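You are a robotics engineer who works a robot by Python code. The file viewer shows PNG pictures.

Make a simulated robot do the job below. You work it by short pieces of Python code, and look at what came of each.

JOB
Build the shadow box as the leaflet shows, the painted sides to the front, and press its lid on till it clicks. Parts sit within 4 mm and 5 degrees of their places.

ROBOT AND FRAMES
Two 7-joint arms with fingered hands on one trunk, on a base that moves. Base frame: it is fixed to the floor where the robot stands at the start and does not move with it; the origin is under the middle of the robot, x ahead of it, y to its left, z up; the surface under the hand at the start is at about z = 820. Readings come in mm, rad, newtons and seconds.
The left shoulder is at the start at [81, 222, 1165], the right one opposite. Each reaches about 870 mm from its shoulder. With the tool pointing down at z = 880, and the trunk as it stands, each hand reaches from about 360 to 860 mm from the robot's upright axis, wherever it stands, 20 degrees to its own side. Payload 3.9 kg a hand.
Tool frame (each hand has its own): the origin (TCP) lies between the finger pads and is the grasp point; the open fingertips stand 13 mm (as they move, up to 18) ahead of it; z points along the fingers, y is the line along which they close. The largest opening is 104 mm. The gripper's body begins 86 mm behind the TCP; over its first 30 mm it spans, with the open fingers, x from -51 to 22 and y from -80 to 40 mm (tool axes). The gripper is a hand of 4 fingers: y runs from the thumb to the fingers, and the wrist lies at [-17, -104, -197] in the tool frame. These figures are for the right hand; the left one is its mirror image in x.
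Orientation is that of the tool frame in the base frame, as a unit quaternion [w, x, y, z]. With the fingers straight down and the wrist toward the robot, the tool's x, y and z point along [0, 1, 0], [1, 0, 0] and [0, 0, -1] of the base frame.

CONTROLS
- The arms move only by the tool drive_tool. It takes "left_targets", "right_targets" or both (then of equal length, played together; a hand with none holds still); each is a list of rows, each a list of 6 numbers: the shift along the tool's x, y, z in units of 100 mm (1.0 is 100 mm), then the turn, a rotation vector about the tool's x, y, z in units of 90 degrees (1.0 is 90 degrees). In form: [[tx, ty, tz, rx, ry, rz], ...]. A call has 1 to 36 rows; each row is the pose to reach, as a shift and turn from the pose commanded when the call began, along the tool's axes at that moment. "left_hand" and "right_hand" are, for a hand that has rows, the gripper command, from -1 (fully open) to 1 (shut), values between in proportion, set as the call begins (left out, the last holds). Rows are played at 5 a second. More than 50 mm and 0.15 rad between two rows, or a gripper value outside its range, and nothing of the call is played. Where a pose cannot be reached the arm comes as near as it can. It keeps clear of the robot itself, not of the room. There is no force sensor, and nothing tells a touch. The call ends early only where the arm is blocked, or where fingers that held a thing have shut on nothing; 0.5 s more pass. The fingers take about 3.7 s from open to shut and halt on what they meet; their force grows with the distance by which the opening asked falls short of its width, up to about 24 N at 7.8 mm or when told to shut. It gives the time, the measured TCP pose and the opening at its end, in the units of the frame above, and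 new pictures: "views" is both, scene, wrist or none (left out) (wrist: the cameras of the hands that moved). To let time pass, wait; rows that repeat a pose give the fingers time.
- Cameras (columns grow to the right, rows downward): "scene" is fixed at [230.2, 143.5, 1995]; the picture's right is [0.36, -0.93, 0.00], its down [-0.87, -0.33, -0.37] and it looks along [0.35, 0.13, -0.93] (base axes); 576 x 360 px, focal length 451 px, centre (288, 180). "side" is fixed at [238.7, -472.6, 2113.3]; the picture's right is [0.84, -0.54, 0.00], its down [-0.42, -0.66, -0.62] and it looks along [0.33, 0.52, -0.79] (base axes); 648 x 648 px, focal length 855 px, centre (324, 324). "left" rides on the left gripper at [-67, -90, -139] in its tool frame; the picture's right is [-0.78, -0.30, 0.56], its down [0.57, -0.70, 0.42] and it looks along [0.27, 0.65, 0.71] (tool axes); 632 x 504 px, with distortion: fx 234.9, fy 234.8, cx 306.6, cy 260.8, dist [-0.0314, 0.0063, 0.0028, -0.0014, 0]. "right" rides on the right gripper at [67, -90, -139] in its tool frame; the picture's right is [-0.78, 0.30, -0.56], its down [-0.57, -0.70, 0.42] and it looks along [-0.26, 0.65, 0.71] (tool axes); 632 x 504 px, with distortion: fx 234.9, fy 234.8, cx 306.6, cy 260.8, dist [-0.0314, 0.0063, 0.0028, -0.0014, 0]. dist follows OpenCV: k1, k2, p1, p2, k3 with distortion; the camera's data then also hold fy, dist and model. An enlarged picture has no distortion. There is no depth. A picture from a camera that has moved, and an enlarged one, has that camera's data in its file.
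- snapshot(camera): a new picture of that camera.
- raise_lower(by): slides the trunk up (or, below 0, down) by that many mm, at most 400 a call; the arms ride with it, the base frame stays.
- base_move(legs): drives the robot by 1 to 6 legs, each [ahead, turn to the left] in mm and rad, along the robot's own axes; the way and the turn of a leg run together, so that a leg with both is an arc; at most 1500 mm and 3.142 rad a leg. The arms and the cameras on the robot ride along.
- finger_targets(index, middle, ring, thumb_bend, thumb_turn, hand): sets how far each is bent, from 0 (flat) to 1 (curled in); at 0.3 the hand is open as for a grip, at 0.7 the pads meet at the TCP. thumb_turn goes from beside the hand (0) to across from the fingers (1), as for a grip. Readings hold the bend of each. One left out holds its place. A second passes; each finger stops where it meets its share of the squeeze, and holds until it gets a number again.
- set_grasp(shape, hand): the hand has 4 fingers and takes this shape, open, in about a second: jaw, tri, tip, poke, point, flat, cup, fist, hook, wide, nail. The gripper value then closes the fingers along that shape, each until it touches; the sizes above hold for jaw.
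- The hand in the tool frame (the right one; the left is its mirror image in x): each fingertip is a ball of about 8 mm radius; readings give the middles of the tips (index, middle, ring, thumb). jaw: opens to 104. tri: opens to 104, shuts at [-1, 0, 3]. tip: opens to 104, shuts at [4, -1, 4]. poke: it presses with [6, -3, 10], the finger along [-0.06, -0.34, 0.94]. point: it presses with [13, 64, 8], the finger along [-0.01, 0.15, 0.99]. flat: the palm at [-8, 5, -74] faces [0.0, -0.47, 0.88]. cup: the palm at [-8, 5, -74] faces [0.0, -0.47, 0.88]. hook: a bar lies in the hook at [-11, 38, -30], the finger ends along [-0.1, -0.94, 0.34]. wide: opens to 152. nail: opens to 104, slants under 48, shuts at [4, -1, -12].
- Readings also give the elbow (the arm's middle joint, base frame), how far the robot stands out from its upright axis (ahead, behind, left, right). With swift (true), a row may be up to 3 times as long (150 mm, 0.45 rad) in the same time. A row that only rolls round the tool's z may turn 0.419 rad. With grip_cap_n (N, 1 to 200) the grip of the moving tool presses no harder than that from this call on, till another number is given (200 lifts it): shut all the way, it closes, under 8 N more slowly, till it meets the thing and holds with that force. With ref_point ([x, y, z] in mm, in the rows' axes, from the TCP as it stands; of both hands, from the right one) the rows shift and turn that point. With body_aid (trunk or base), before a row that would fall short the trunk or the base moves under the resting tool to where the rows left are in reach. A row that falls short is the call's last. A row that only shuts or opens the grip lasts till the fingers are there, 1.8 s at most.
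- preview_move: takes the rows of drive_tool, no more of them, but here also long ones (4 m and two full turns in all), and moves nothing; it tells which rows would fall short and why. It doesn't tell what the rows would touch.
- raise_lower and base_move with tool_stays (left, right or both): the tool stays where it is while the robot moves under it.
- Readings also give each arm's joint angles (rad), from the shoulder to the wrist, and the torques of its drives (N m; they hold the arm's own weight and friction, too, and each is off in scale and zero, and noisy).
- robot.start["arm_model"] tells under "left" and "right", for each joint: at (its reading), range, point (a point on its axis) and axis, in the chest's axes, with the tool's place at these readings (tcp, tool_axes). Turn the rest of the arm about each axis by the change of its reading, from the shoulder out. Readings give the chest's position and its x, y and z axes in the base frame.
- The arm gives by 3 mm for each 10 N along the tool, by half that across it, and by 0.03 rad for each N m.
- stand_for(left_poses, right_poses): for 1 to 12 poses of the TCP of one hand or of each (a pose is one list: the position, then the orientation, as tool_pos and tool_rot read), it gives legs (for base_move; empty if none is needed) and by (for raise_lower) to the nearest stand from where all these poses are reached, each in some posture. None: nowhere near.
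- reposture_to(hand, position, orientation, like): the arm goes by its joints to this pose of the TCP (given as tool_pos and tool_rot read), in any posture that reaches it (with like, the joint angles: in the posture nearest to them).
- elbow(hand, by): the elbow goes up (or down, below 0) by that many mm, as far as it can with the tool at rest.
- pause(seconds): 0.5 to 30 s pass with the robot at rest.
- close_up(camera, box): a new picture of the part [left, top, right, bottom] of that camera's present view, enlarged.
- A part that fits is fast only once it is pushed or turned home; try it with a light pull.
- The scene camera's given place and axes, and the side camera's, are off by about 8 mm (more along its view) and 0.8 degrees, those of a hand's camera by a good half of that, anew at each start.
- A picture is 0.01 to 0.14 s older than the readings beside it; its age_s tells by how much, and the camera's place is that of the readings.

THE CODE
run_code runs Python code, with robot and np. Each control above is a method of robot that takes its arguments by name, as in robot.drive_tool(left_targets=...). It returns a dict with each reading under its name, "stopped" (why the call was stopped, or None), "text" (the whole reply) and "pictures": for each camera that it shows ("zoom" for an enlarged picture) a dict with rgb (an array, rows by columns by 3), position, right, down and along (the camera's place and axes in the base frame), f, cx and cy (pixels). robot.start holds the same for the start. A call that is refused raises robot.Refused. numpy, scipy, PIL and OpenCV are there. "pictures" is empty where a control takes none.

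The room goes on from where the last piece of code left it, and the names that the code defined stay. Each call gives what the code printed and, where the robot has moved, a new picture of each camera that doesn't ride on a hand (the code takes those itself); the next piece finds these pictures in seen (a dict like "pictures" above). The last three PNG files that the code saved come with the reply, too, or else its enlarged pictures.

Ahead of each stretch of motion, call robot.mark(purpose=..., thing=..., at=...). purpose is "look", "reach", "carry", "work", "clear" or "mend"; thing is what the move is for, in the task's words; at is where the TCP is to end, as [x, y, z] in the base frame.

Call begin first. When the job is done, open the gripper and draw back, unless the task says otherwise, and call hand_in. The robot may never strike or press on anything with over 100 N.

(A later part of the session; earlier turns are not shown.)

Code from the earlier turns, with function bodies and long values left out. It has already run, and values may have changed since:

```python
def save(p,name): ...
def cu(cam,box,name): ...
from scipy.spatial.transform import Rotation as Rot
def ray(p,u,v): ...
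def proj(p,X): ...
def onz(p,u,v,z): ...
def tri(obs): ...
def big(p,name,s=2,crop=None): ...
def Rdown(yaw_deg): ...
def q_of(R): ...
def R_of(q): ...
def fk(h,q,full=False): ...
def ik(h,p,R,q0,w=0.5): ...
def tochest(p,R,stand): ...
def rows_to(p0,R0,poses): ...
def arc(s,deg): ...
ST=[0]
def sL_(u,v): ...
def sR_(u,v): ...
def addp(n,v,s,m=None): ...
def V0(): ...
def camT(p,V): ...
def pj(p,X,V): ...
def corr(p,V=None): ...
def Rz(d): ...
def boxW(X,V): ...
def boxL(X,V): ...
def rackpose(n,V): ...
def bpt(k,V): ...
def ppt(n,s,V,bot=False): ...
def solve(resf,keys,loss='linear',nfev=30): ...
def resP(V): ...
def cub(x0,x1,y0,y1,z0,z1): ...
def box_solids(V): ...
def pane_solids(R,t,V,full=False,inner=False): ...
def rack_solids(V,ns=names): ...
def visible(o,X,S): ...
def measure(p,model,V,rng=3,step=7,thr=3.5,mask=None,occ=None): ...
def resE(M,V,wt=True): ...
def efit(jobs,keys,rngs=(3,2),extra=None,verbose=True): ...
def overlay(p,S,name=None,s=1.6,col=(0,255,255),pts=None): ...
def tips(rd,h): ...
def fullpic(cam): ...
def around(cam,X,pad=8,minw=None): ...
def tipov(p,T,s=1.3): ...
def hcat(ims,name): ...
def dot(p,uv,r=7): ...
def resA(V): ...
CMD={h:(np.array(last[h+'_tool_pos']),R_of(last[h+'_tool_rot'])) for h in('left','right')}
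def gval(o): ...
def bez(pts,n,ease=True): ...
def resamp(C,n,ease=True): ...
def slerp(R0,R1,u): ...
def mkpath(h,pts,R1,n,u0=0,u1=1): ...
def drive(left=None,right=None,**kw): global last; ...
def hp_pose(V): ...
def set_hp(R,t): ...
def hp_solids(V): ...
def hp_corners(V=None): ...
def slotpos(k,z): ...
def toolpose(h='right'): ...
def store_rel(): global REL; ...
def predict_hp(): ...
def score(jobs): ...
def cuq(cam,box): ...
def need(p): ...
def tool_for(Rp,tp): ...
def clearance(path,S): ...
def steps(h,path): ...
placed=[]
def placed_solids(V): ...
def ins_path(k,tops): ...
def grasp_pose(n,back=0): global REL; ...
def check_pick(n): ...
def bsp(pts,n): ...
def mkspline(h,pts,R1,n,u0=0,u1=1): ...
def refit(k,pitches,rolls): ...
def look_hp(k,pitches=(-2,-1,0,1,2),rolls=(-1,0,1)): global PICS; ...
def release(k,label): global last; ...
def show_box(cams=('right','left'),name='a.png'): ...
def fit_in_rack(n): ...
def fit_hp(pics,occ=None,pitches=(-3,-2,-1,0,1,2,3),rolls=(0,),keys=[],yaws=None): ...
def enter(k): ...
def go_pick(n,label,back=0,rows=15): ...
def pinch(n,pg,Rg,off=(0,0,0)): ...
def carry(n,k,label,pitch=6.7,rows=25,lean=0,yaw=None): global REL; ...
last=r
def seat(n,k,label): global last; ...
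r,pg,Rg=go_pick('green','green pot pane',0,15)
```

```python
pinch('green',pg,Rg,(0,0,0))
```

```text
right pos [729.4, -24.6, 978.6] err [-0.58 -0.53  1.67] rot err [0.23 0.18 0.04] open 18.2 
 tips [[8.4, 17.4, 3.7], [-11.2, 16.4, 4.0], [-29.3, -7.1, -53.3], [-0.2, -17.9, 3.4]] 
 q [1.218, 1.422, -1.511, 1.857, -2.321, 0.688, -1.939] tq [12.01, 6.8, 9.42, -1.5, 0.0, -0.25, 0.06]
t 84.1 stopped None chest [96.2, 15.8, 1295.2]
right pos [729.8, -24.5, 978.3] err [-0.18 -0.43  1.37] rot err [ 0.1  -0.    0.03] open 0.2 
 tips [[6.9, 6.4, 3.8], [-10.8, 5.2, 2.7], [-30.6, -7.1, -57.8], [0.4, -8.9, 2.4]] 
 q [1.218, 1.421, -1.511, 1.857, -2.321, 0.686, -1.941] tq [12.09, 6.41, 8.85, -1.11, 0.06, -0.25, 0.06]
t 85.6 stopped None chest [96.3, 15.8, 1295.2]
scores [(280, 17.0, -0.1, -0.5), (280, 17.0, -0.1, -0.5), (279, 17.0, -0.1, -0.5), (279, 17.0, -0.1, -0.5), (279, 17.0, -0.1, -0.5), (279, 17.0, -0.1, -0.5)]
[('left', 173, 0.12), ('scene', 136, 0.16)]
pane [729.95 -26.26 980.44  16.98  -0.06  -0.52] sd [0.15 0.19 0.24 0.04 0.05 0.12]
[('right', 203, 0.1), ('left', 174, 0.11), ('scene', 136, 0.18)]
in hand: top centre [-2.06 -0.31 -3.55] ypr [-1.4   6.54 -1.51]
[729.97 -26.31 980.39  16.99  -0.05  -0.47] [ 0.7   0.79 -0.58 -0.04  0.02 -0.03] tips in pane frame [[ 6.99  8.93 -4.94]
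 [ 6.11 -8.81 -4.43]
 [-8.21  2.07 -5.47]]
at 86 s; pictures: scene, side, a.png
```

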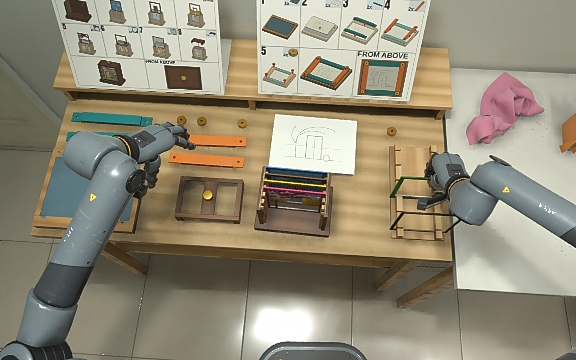

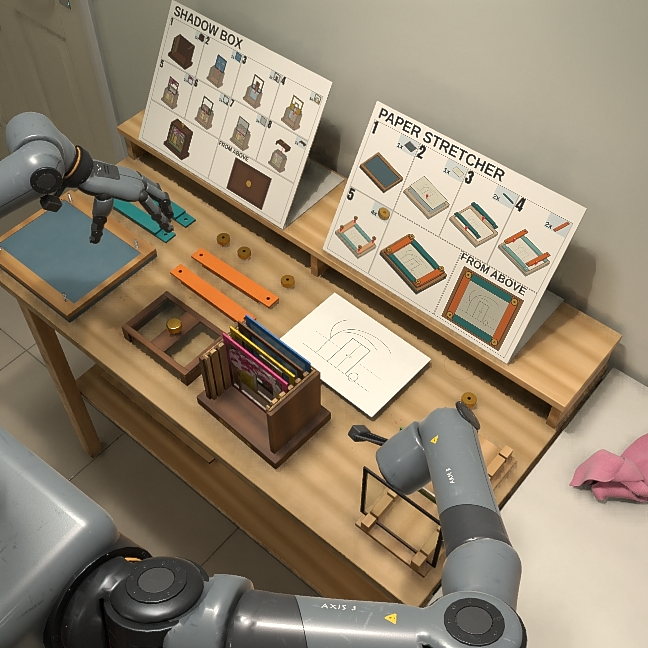

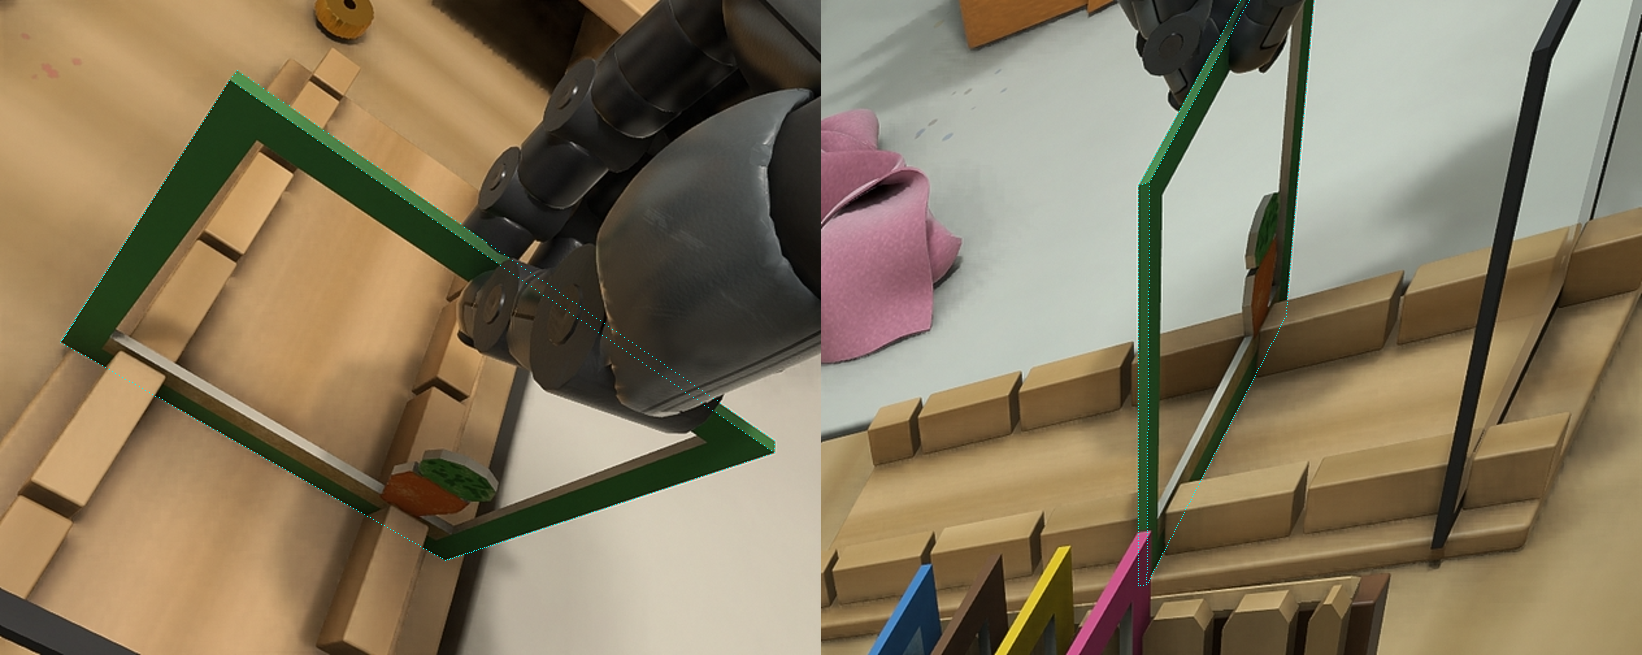

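```python
carry('green',4,'green pot pane',rows=25,yaw=-3)
```

```text
clear [85. 85. 85. 85. 85. 85. 85. 85. 85. 81. 74. 67. 59. 39. 39. 39. 38. 37. 35. 32. 26. 16. 16. 16. 14.] max step 34.30786207412372
every row is in reach
right fingertips at the last pose, as now bent (base frame): [[564.0, 278.0, 997.0], [569.0, 261.0, 998.0], [557.0, 236.0, 1056.0], [553.0, 268.0, 997.0]]
right pos [559.8, 269.5, 1131.8] err [-0.76 -1.33  0.25] rot err [-0.18  0.08  0.25] open 0.2 
 tips [[7.5, 5.2, 4.4], [-10.8, 5.2, 2.7], [-29.3, -4.5, -64.1], [0.4, -8.9, 2.4]] 
 q [1.754, 0.654, -1.417, 1.758, -2.086, 1.405, -1.548] tq [14.08, 5.84, 9.45, -2.72, -0.41, 0.0, 0.1]
t 90.9 stopped None chest [96.5, 16.9, 1292.5]
scores [(406, 15.9, 0.6, -0.8), (405, 15.9, 0.6, -0.8), (405, 15.9, 0.6, -0.8), (405, 15.9, 0.6, -0.8), (405, 15.9, 0.6, -0.8), (405, 15.9, 0.6, -0.8)]
[('left', 178, 0.26), ('side', 206, 0.23), ('scene', 77, 0.46)]
pane [ 559.63  267.82 1134.07   15.9     0.59   -0.82] sd [0.08 0.12 0.13 0.04 0.04 0.07]
3 cams [ -4.15  72.03  18.39  -0.93 -77.38  20.52]
[('right', 258, 0.23), ('right', 191, 0.14), ('left', 178, 0.26), ('side', 206, 0.23), ('scene', 76, 0.5), ('left', 187, 0.13), ('side', 301, 0.18), ('scene', 144, 0.45)]
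cam noise [ 0.57  0.83 -0.11 -0.03 -0.01 -0.02] pane [ 559.64  267.8  1134.1    15.89    0.6    -0.83]
in hand: top centre [-2.55 -1.48 -2.79] ypr [-1.79  7.33 -2.2 ]
corners in slot frame (TL,TR,BL,BR)
 [[ -2.65  74.18 167.4 ]
 [  0.55 -75.23 169.56]
 [ -4.17  71.99  18.4 ]
 [ -0.97 -77.41  20.56]]
at 91 s; pictures: scene, side, a.png
```

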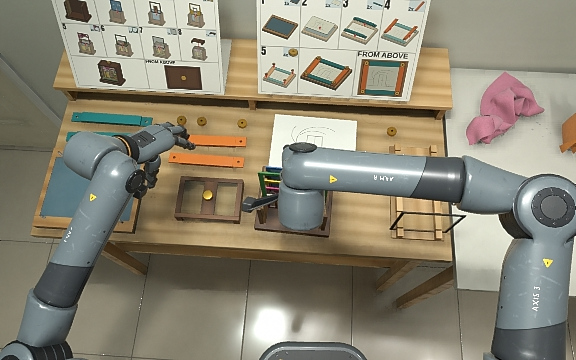

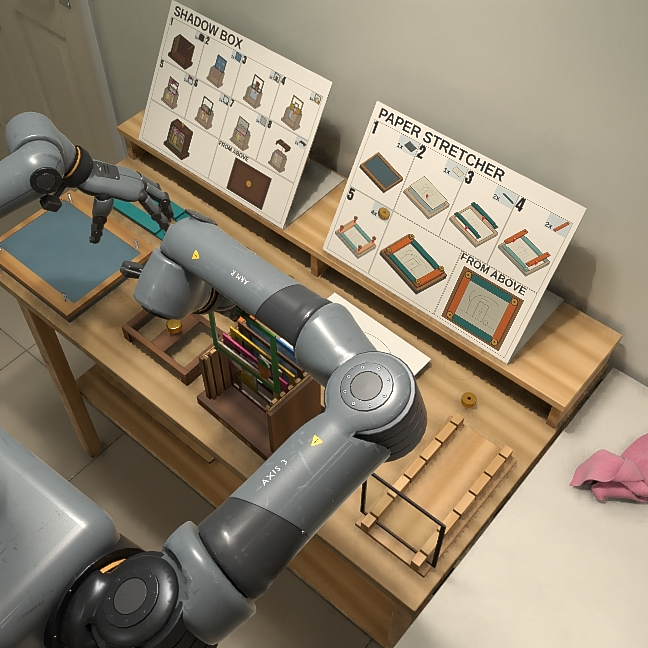

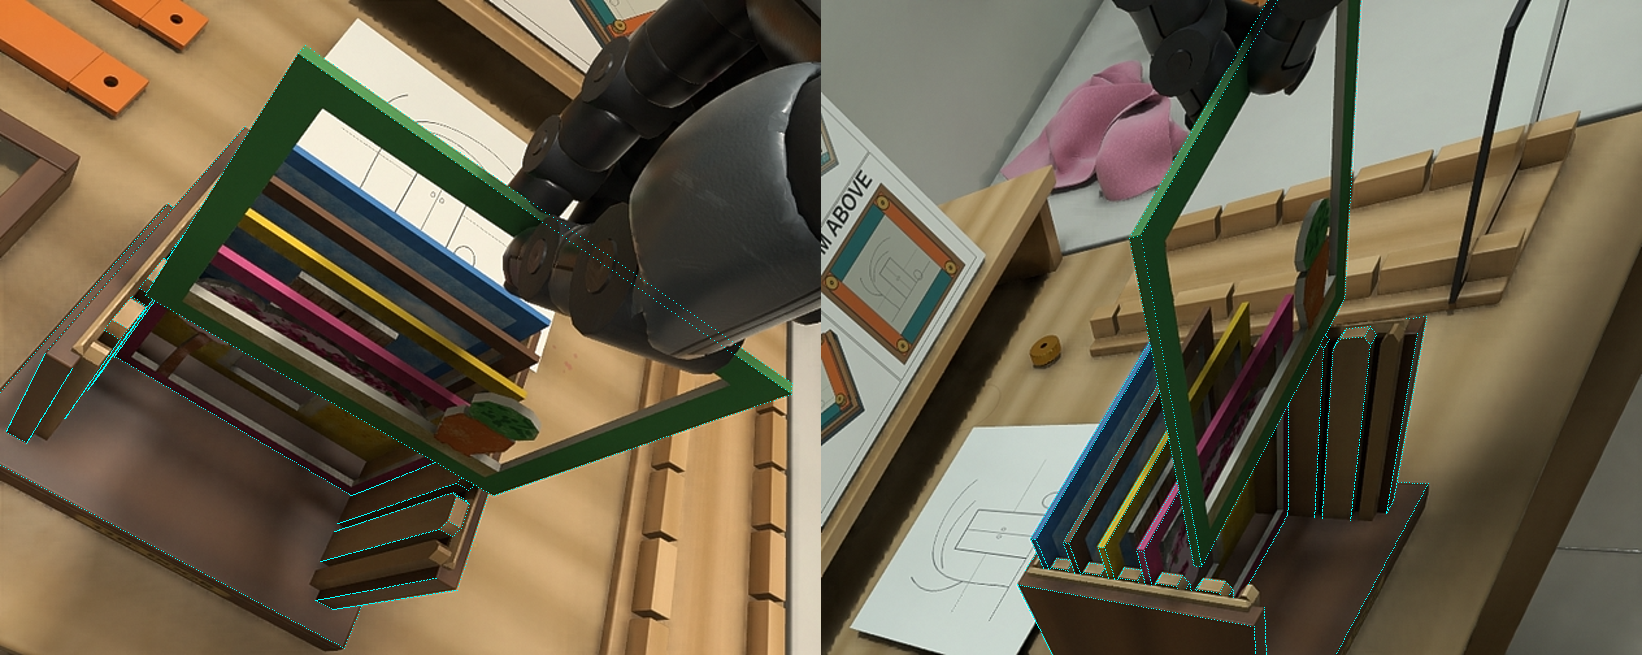

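```python
enter(4)
```

```text
right pos [562.0, 271.2, 1087.7] err [ 0.48 -0.43 -0.82] rot err [-0.45  0.16  0.2 ] open 0.2 
 tips [[7.5, 5.2, 4.4], [-10.8, 5.2, 2.7], [-29.3, -4.5, -64.1], [0.4, -8.9, 2.4]] 
 q [1.703, 0.609, -1.473, 1.752, -2.171, 1.379, -1.461] tq [13.89, 5.38, 9.06, -2.42, -0.41, 0.04, 0.14]
t 93.3 stopped None chest [96.6, 17.0, 1292.5]
scores [(362, 14.7, 0.3, -0.1), (360, 14.7, 0.3, -0.1), (360, 14.7, 0.3, -0.1), (360, 14.7, 0.3, -0.1), (359, 14.7, 0.3, -0.1), (359, 14.7, 0.3, -0.1)]
[('left', 157, 0.25), ('side', 201, 0.19), ('scene', 81, 0.29)]
pane [ 561.41  268.92 1091.22   14.66    0.26   -0.09] sd [0.08 0.13 0.16 0.04 0.03 0.09]
3 cams [  0.3   74.59 -23.54   0.26 -74.87 -23.3 ]
[('right', 276, 0.24), ('right', 182, 0.18), ('left', 157, 0.24), ('side', 200, 0.21), ('scene', 81, 0.37), ('left', 180, 0.14), ('side', 302, 0.18), ('scene', 133, 0.42)]
cam noise [ 0.38  1.56  0.13 -0.06 -0.09 -0.03] pane [ 561.41  268.86 1091.31   14.65    0.28   -0.07]
in hand: top centre [-2.52 -0.51 -2.97] ypr [-1.82  7.61 -2.27]
corners in slot frame (TL,TR,BL,BR)
 [[  0.97  74.78 125.61]
 [  0.91 -74.68 125.78]
 [  0.24  74.61 -23.42]
 [  0.18 -74.85 -23.24]]
at 93 s; pictures: scene, side, a.png
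```

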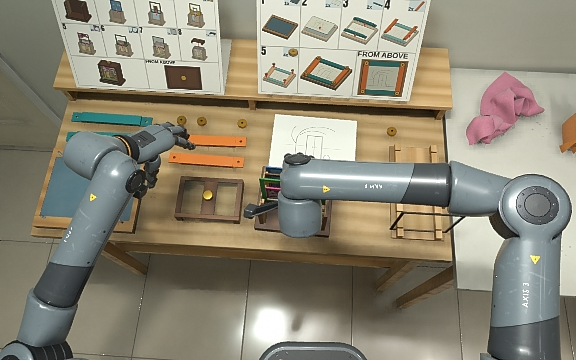

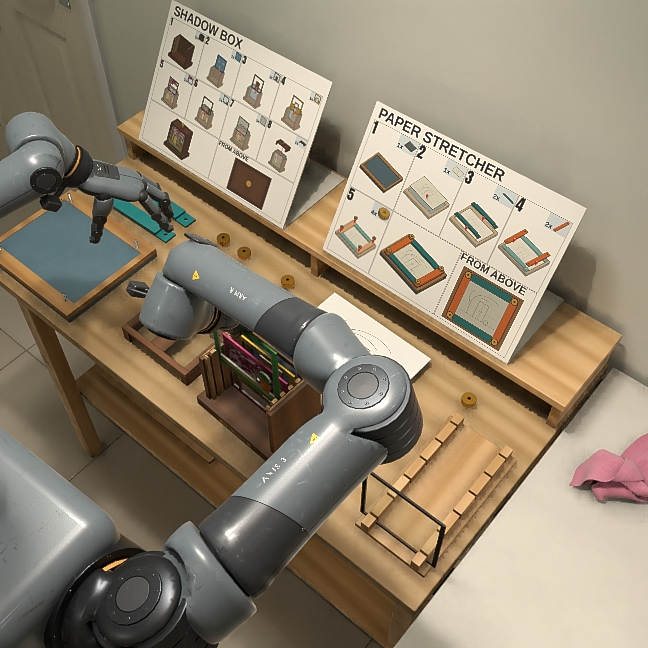

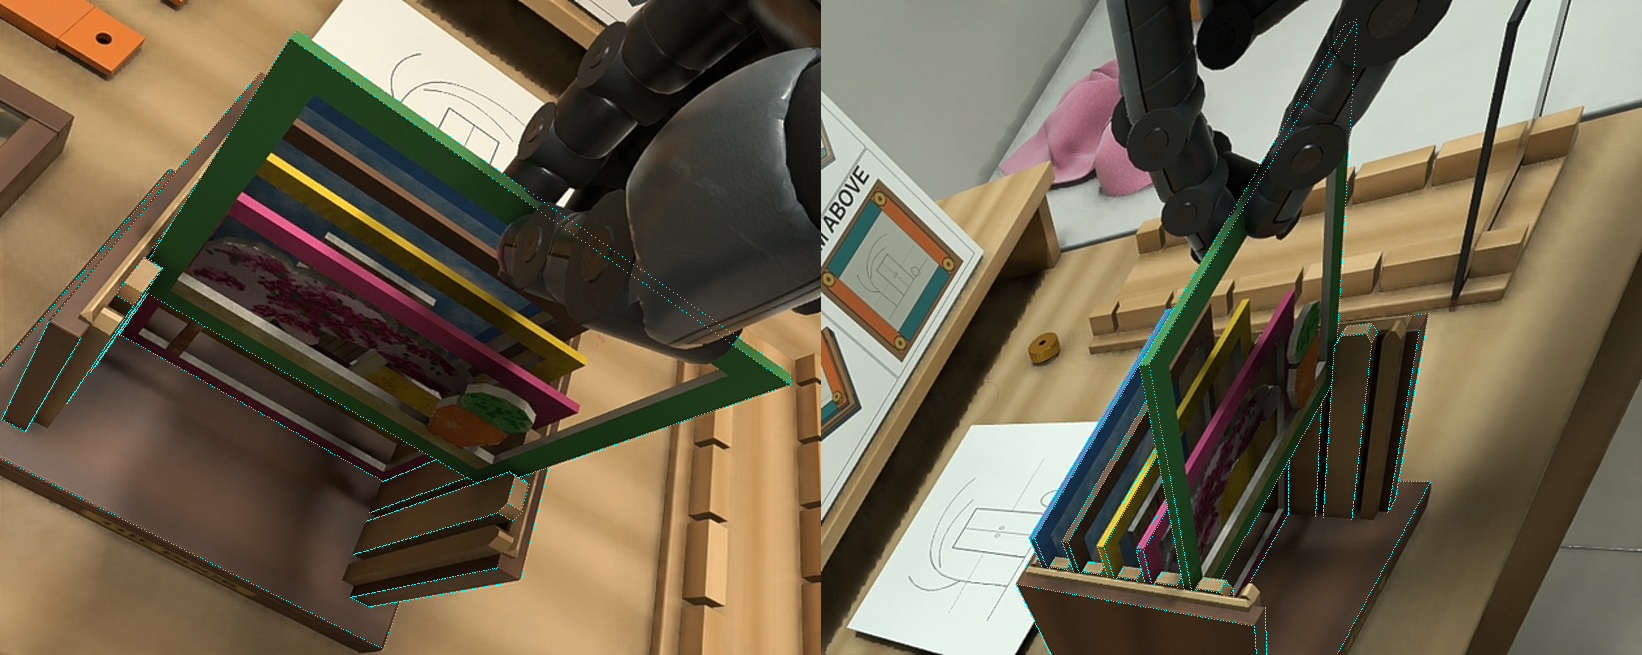

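```python
seat('green',4,'green pot pane')
```

```text
right pos [560.3, 269.7, 1001.7] err [-0.34 -1.65  0.19] rot err [-0.05  0.17  0.12] open 0.2 
 tips [[7.5, 5.2, 4.4], [-10.8, 5.2, 2.7], [-29.3, -4.5, -64.1], [0.4, -8.9, 2.4]] 
 q [1.593, 0.517, -1.585, 1.709, -2.337, 1.309, -1.339] tq [14.17, 5.33, 9.27, -1.07, -0.39, 0.1, 0.08]
t 95.6 stopped None chest [96.6, 16.9, 1292.5]
0.683 96.9 None [0.68, 0.69, 1.0, 0.64, 1.0] [[7.9, 9.9, 4.4], [-11.6, 9.9, 3.2], [-29.3, -4.5, -64.1], [-2.0, -15.9, 2.0]] [560.4, 269.7, 1002.2]
at 97 s; pictures: scene, side, a.png
```

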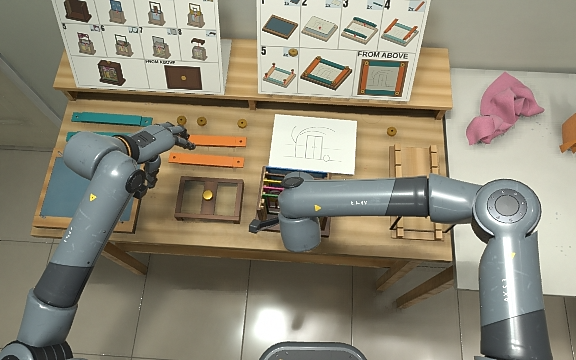

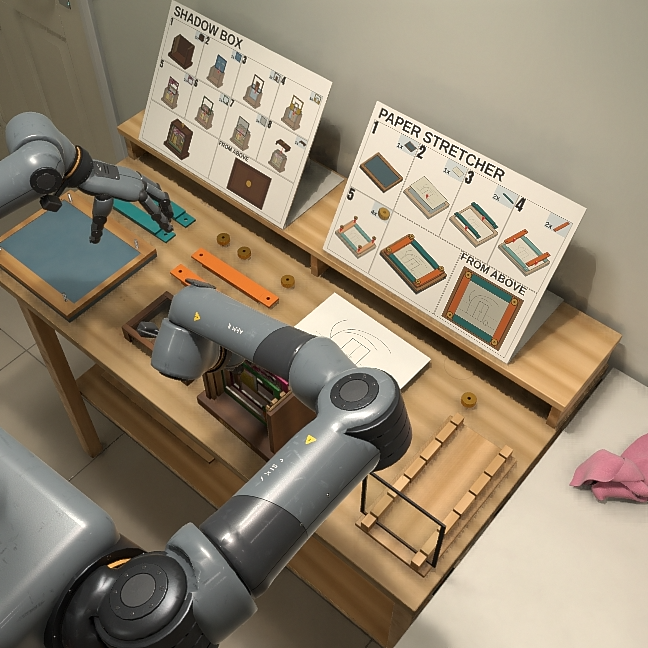

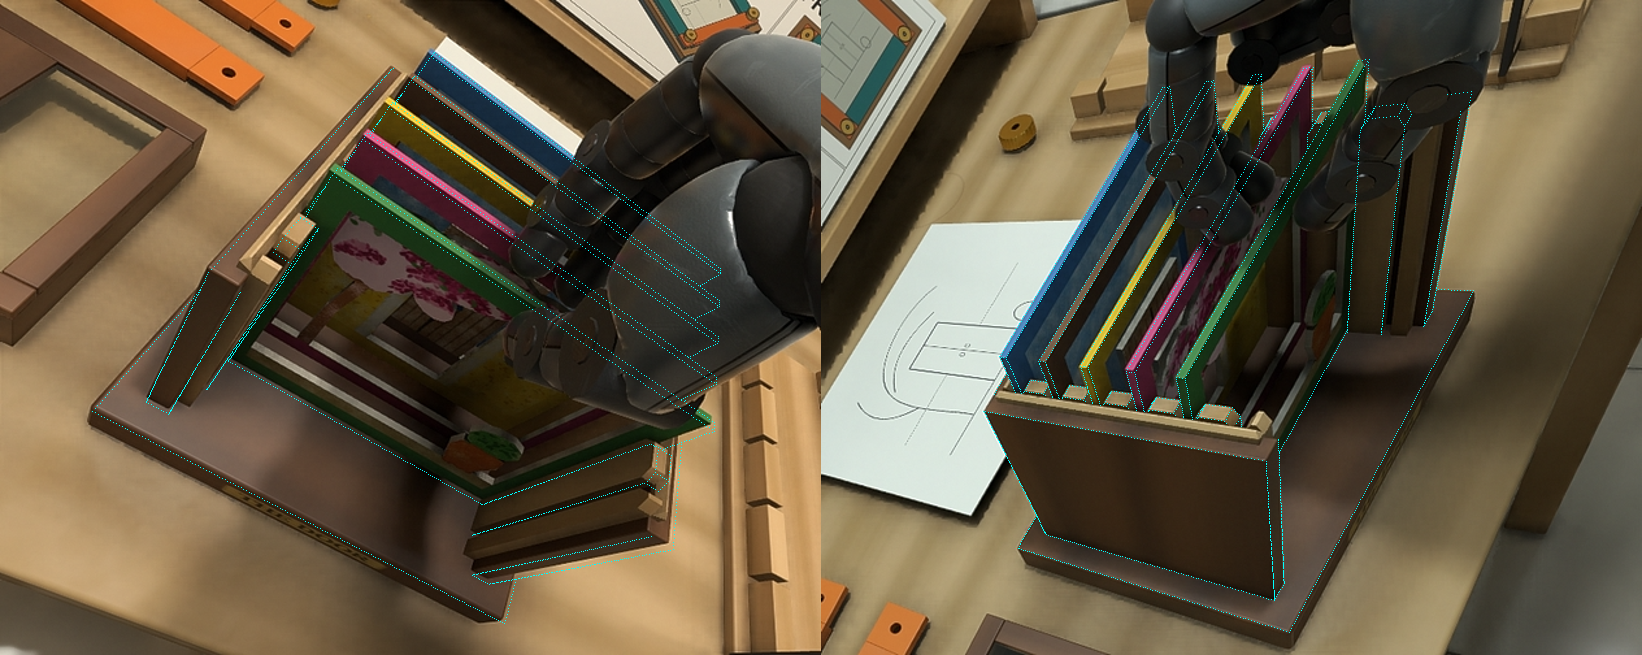

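```python
REL0=(Rdown(0).T@Rot.from_euler('ZYX',[-1.2,6.8,-1.0],degrees=True).as_matrix(),np.array([-1.8,-0.3,-3.6]))
r,pg,Rg=go_pick('black','glass front pane',0,15)
check_pick('black')
```

```text
every row is in reach
right fingertips at the last pose, as now bent (base frame): [[651.0, -41.0, 1175.0], [657.0, -59.0, 1174.0], [643.0, -84.0, 1240.0], [629.0, -58.0, 1174.0]] 40.02557981333602
right pos [642.8, -52.6, 1005.5] err [-1.56 -1.86  1.27] rot err [-0.11  0.18 -0.09] open 13.2 
 tips [[7.9, 9.9, 4.4], [-11.6, 9.9, 3.2], [-29.3, -4.5, -64.1], [-2.3, -16.5, 1.9]] 
 q [1.45, 1.665, -1.749, 2.236, -2.416, 0.756, -1.754] tq [9.24, 4.09, 7.96, -1.38, 0.03, -0.17, -0.02]
t 100.4 stopped None chest [96.3, 16.6, 1292.5]
tips in pane frame [[  8.83   8.7   22.64]
 [  9.06 -10.81  23.55]
 [-17.49  -1.98  21.93]]
at 100 s; pictures: scene, side, a.png, b.png
```

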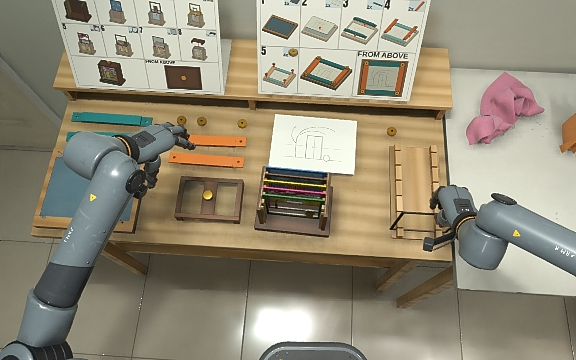

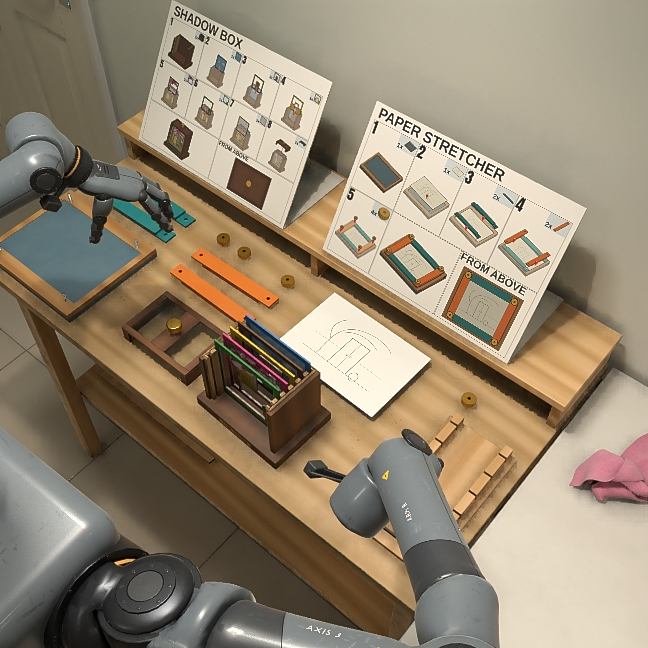

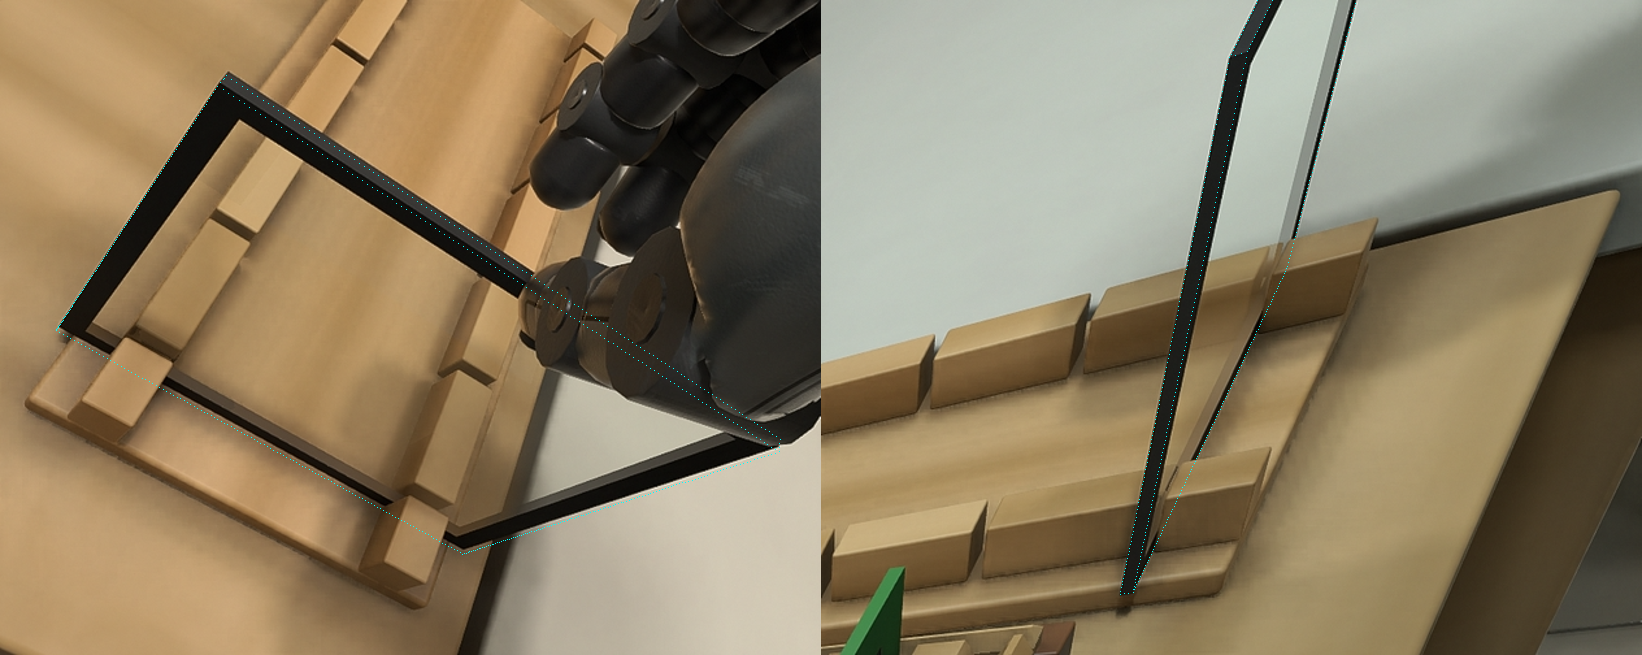

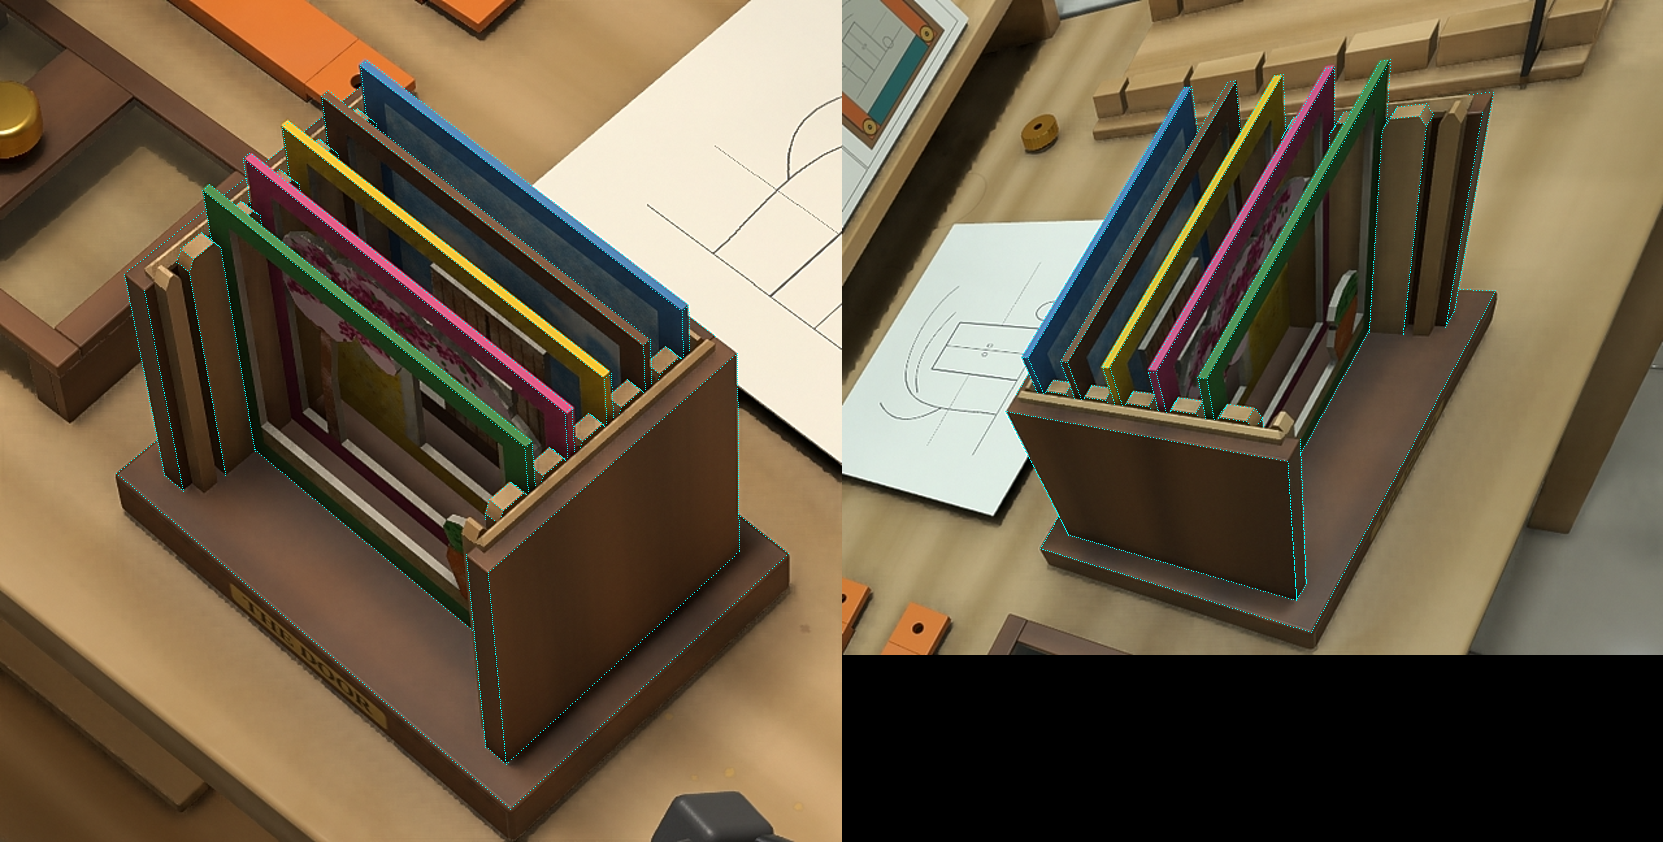

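```python
pinch('black',pg,Rg,(0.8,0.3,0))
```

```text
right pos [644.2, -51.4, 977.7] err [-0.96 -0.96  1.47] rot err [-0.11  0.18 -0.09] open 17.3 
 tips [[7.9, 17.0, 3.7], [-10.8, 16.9, 3.7], [-29.5, -7.4, -53.3], [-0.3, -18.2, 3.9]] 
 q [1.426, 1.597, -1.792, 2.204, -2.524, 0.749, -1.653] tq [9.99, 4.63, 7.58, -0.91, -0.23, -0.1, 0.04]
t 101.9 stopped None chest [96.5, 16.8, 1292.6]
right pos [644.3, -51.6, 977.2] err [-0.86 -1.16  0.97] rot err [-0.11  0.18 -0.09] open 0.1 
 tips [[7.3, 8.3, 4.2], [-11.2, 7.7, 2.9], [-30.3, -6.9, -59.3], [-0.2, -5.2, 3.2]] 
 q [1.424, 1.597, -1.792, 2.204, -2.524, 0.747, -1.653] tq [10.28, 4.89, 7.85, -0.76, -0.07, -0.08, 0.05]
t 103.6 stopped None chest [96.5, 16.7, 1292.6]
scores [(288, 17.1, 1.2, -0.2), (285, 17.1, 1.2, -0.3), (285, 17.1, 1.2, -0.3), (285, 17.1, 1.2, -0.3), (266, 17.1, 1.1, -0.2), (252, 17.1, 1.2, -0.3)]
[('left', 171, 0.18), ('scene', 151, 0.17)]
pane [647.1  -52.18 979.88  17.13   1.17  -0.27] sd [0.12 0.2  0.24 0.04 0.04 0.13]
[('right', 202, 0.16), ('left', 172, 0.18), ('scene', 152, 0.19)]
in hand: top centre [-2.21  1.7  -3.53] ypr [-1.46  7.96 -1.29]
[647.08 -52.19 979.9   17.13   1.16  -0.26] [ 0.19  0.17  0.2  -0.05 -0.   -0.01] tips in pane frame [[ 6.18  8.95 -5.65]
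 [ 5.85 -9.58 -4.78]
 [-7.15  1.15 -6.62]]
at 104 s; pictures: scene, side, a.png
```

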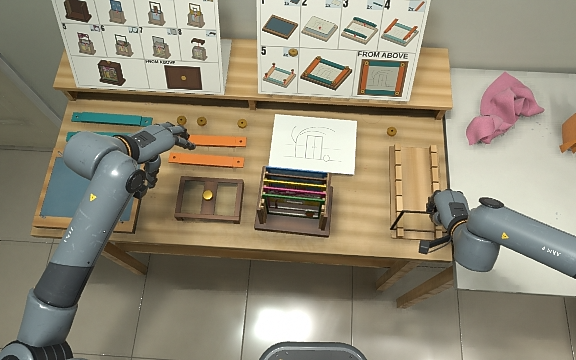

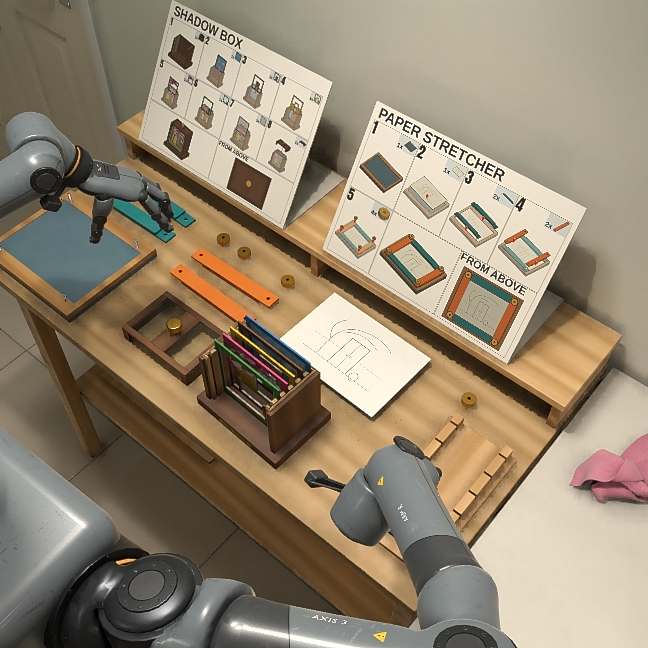

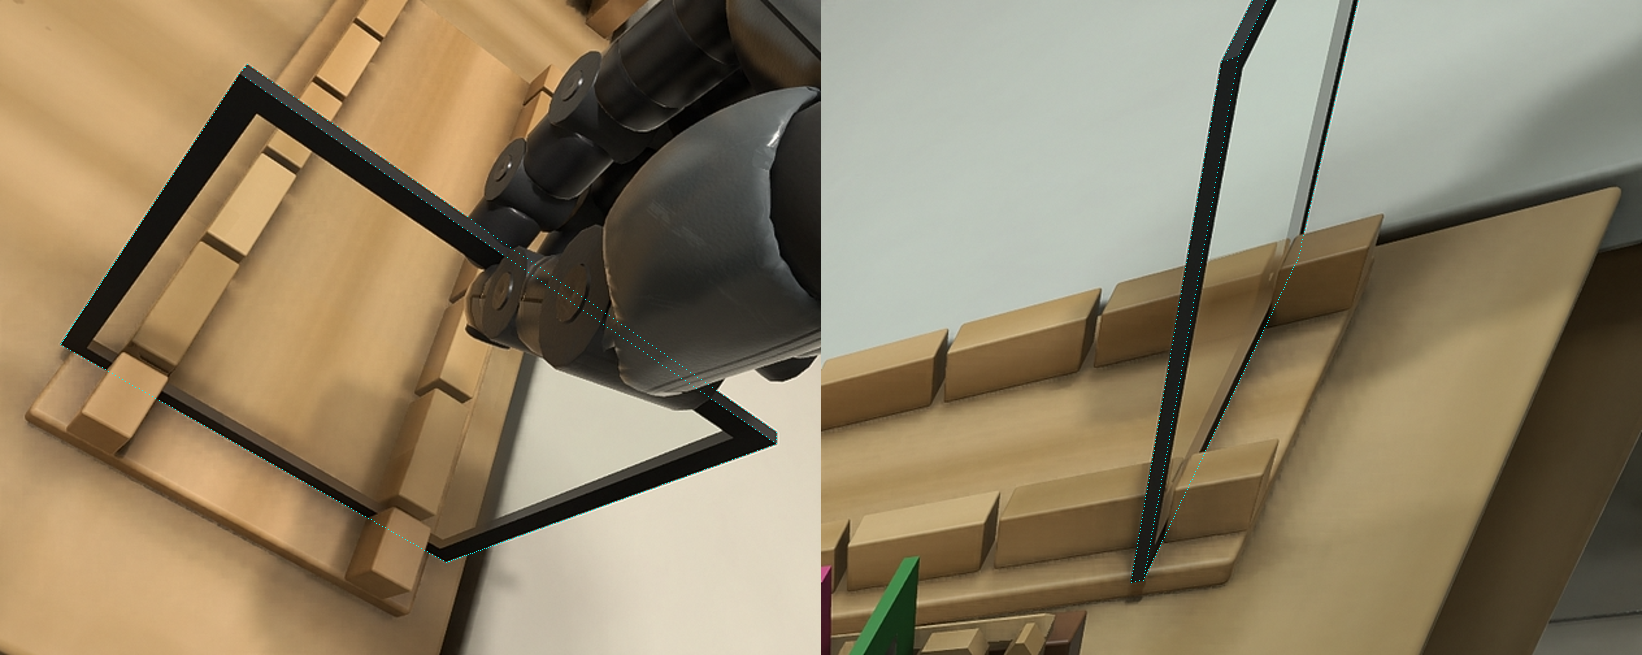

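```python
carry('black',5,'glass front pane',pitch=7.0,rows=25,yaw=-2.3,lean=1)
```

```text
clear [159. 159. 159. 159. 159. 159. 159. 159. 159. 156. 125.  92.  64.  39.  39.  39.  38.  37.  35.  32.  26.  16.  16.  16.  14.] max step 33.91189808563094
every row is in reach
right fingertips at the last pose, as now bent (base frame): [[547.0, 274.0, 997.0], [552.0, 257.0, 998.0], [536.0, 231.0, 1058.0], [537.0, 264.0, 996.0]]
right pos [540.6, 264.5, 1130.8] err [-0.69 -1.34 -0.53] rot err [-0.26  0.14 -0.21] open 0.1 
 tips [[7.3, 8.3, 4.2], [-11.2, 7.7, 2.9], [-30.2, -4.8, -64.6], [-0.2, -5.4, 3.6]] 
 q [1.906, 0.642, -1.552, 1.798, -1.99, 1.353, -1.424] tq [14.1, 7.42, 9.05, -3.55, -0.43, 0.13, 0.1]
t 109.1 stopped None chest [96.8, 16.6, 1292.3]
scores [(294, 15.3, -0.9, -0.6), (282, 15.4, -1.0, -0.4), (282, 15.3, -1.0, -0.5), (281, 15.4, -1.0, -0.4), (278, 15.3, -1.0, -0.5), (275, 15.6, -1.0, -0.1)]
[('left', 153, 0.53), ('side', 209, 0.45), ('scene', 73, 0.49)]
pane [ 542.67  263.55 1134.21   15.3    -0.94   -0.55] sd [0.08 0.14 0.16 0.04 0.04 0.1 ]
3 cams [  1.08  72.97  18.88   2.68 -76.47  20.31]
[('right', 198, 0.28), ('right', 159, 0.25), ('left', 153, 0.49), ('side', 210, 0.41), ('scene', 76, 0.59), ('left', 151, 0.16), ('side', 227, 0.18), ('scene', 111, 0.45)]
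cam noise [-0.08  0.97  0.51 -0.05  0.08  0.03] pane [ 542.56  263.61 1134.39   15.28   -0.98   -0.69]
in hand: top centre [-2.45  0.94 -3.01] ypr [-1.67  6.04 -1.91]
corners in slot frame (TL,TR,BL,BR)
 [[ -1.45  74.46 167.87]
 [  0.1  -74.98 169.68]
 [  1.11  72.69  18.88]
 [  2.66 -76.75  20.68]]
at 109 s; pictures: scene, side, a.png
```

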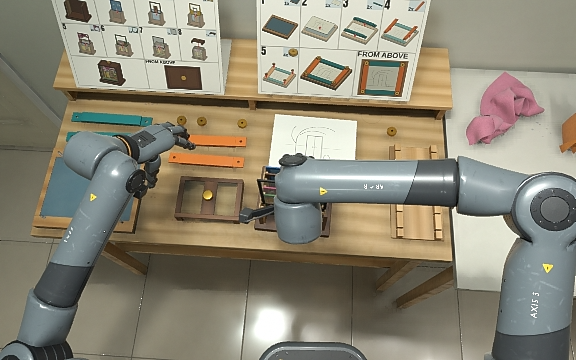

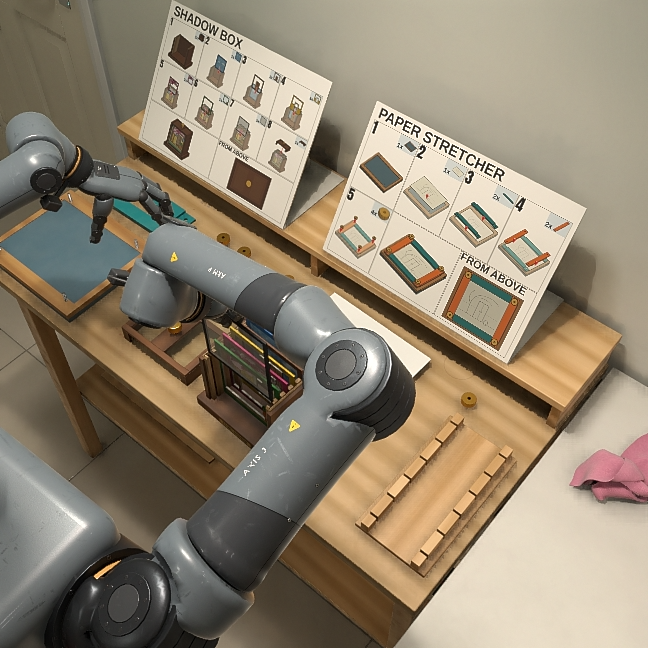

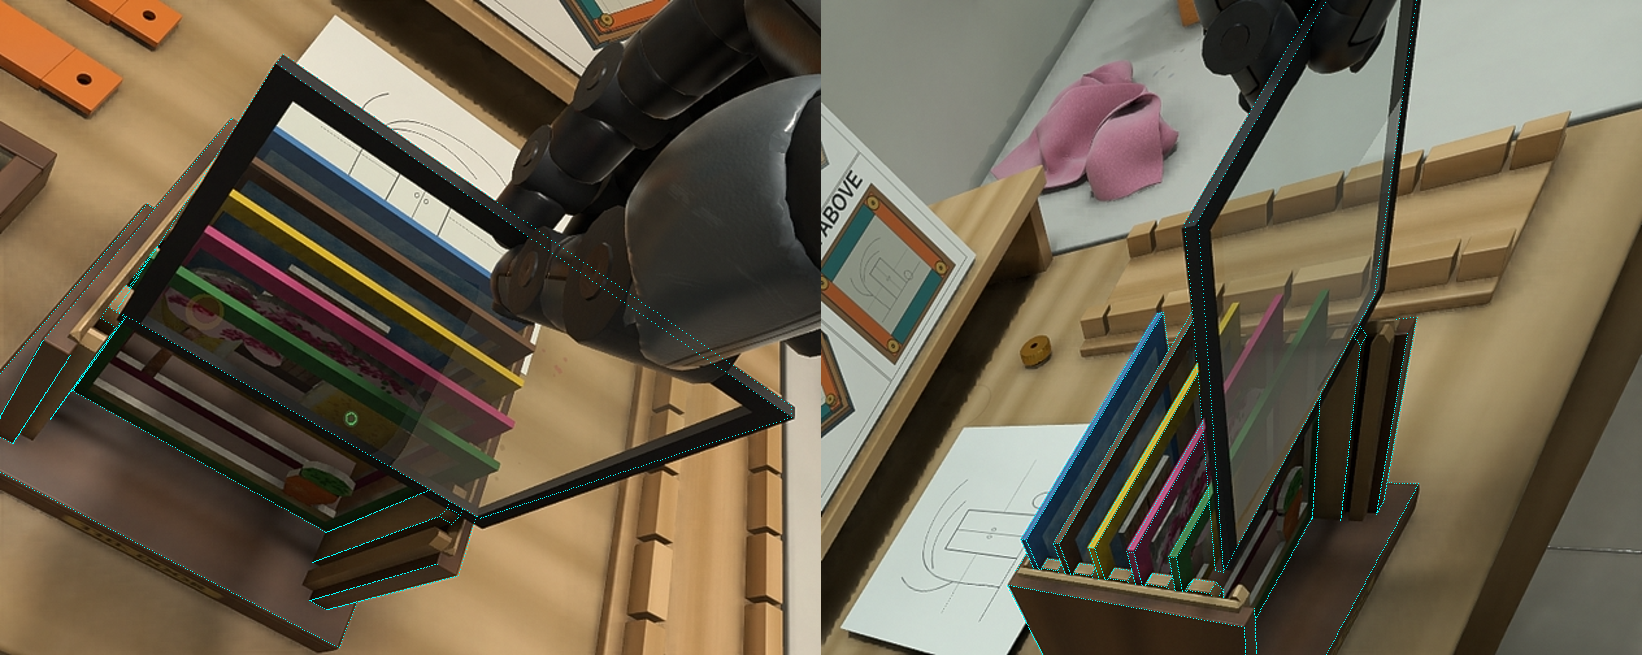

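```python
addp('fw',[6.0],1.5)
def hp_solids(V):
    R,t=hp_pose(V); w,h,th=V['pd']; f=V['fw'][0]
    X=cub(-th/2,th/2,-w/2+f,w/2-f,-h+f,-f)@R.T+t
    return pane_solids(R,t,V,full=True)+[(X,[(0,1),(2,3),(0,2),(1,3)],False)]
refit(5,(-1,0,.8,1.6),(0,))
S=hp_solids(V0())
hcat([overlay(around(c,hp_corners()[2:],12),S,s=1.3) for c in('right','side')],'b.png')
```

```text
scores [(493, 14.9, 0.1, -1.3), (492, 14.9, 0.1, -1.3), (488, 14.9, 0.1, -1.3), (488, 14.9, 0.1, -1.3), (486, 14.9, 0.0, -1.3), (483, 14.9, 0.0, -1.3)]
[('left', 292, 0.38), ('side', 324, 0.47), ('scene', 137, 0.68)]
pane [ 543.16  263.07 1133.52   14.93    0.06   -1.3 ] sd [0.06 0.11 0.12 0.03 0.03 0.07]
3 cams [ -0.72  70.4   17.22  -0.04 -79.02  20.61]
[('right', 200, 0.19), ('right', 269, 0.23), ('left', 291, 0.39), ('side', 330, 0.48), ('scene', 138, 0.67), ('left', 148, 0.16), ('side', 227, 0.18), ('scene', 112, 0.44)]
cam noise [ 0.17  1.53  1.78 -0.05 -0.01 -0.02] pane [ 543.13  263.12 1133.54   14.93    0.06   -1.32]
in hand: top centre [-3.1   1.25 -2.13] ypr [-2.04  7.07 -2.58]
corners in slot frame (TL,TR,BL,BR)
 [[ -0.58  73.83 166.2 ]
 [  0.1  -75.58 169.66]
 [ -0.72  70.39  17.21]
 [ -0.05 -79.02  20.67]]
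at 109 s; pictures: a.png, b.png
```

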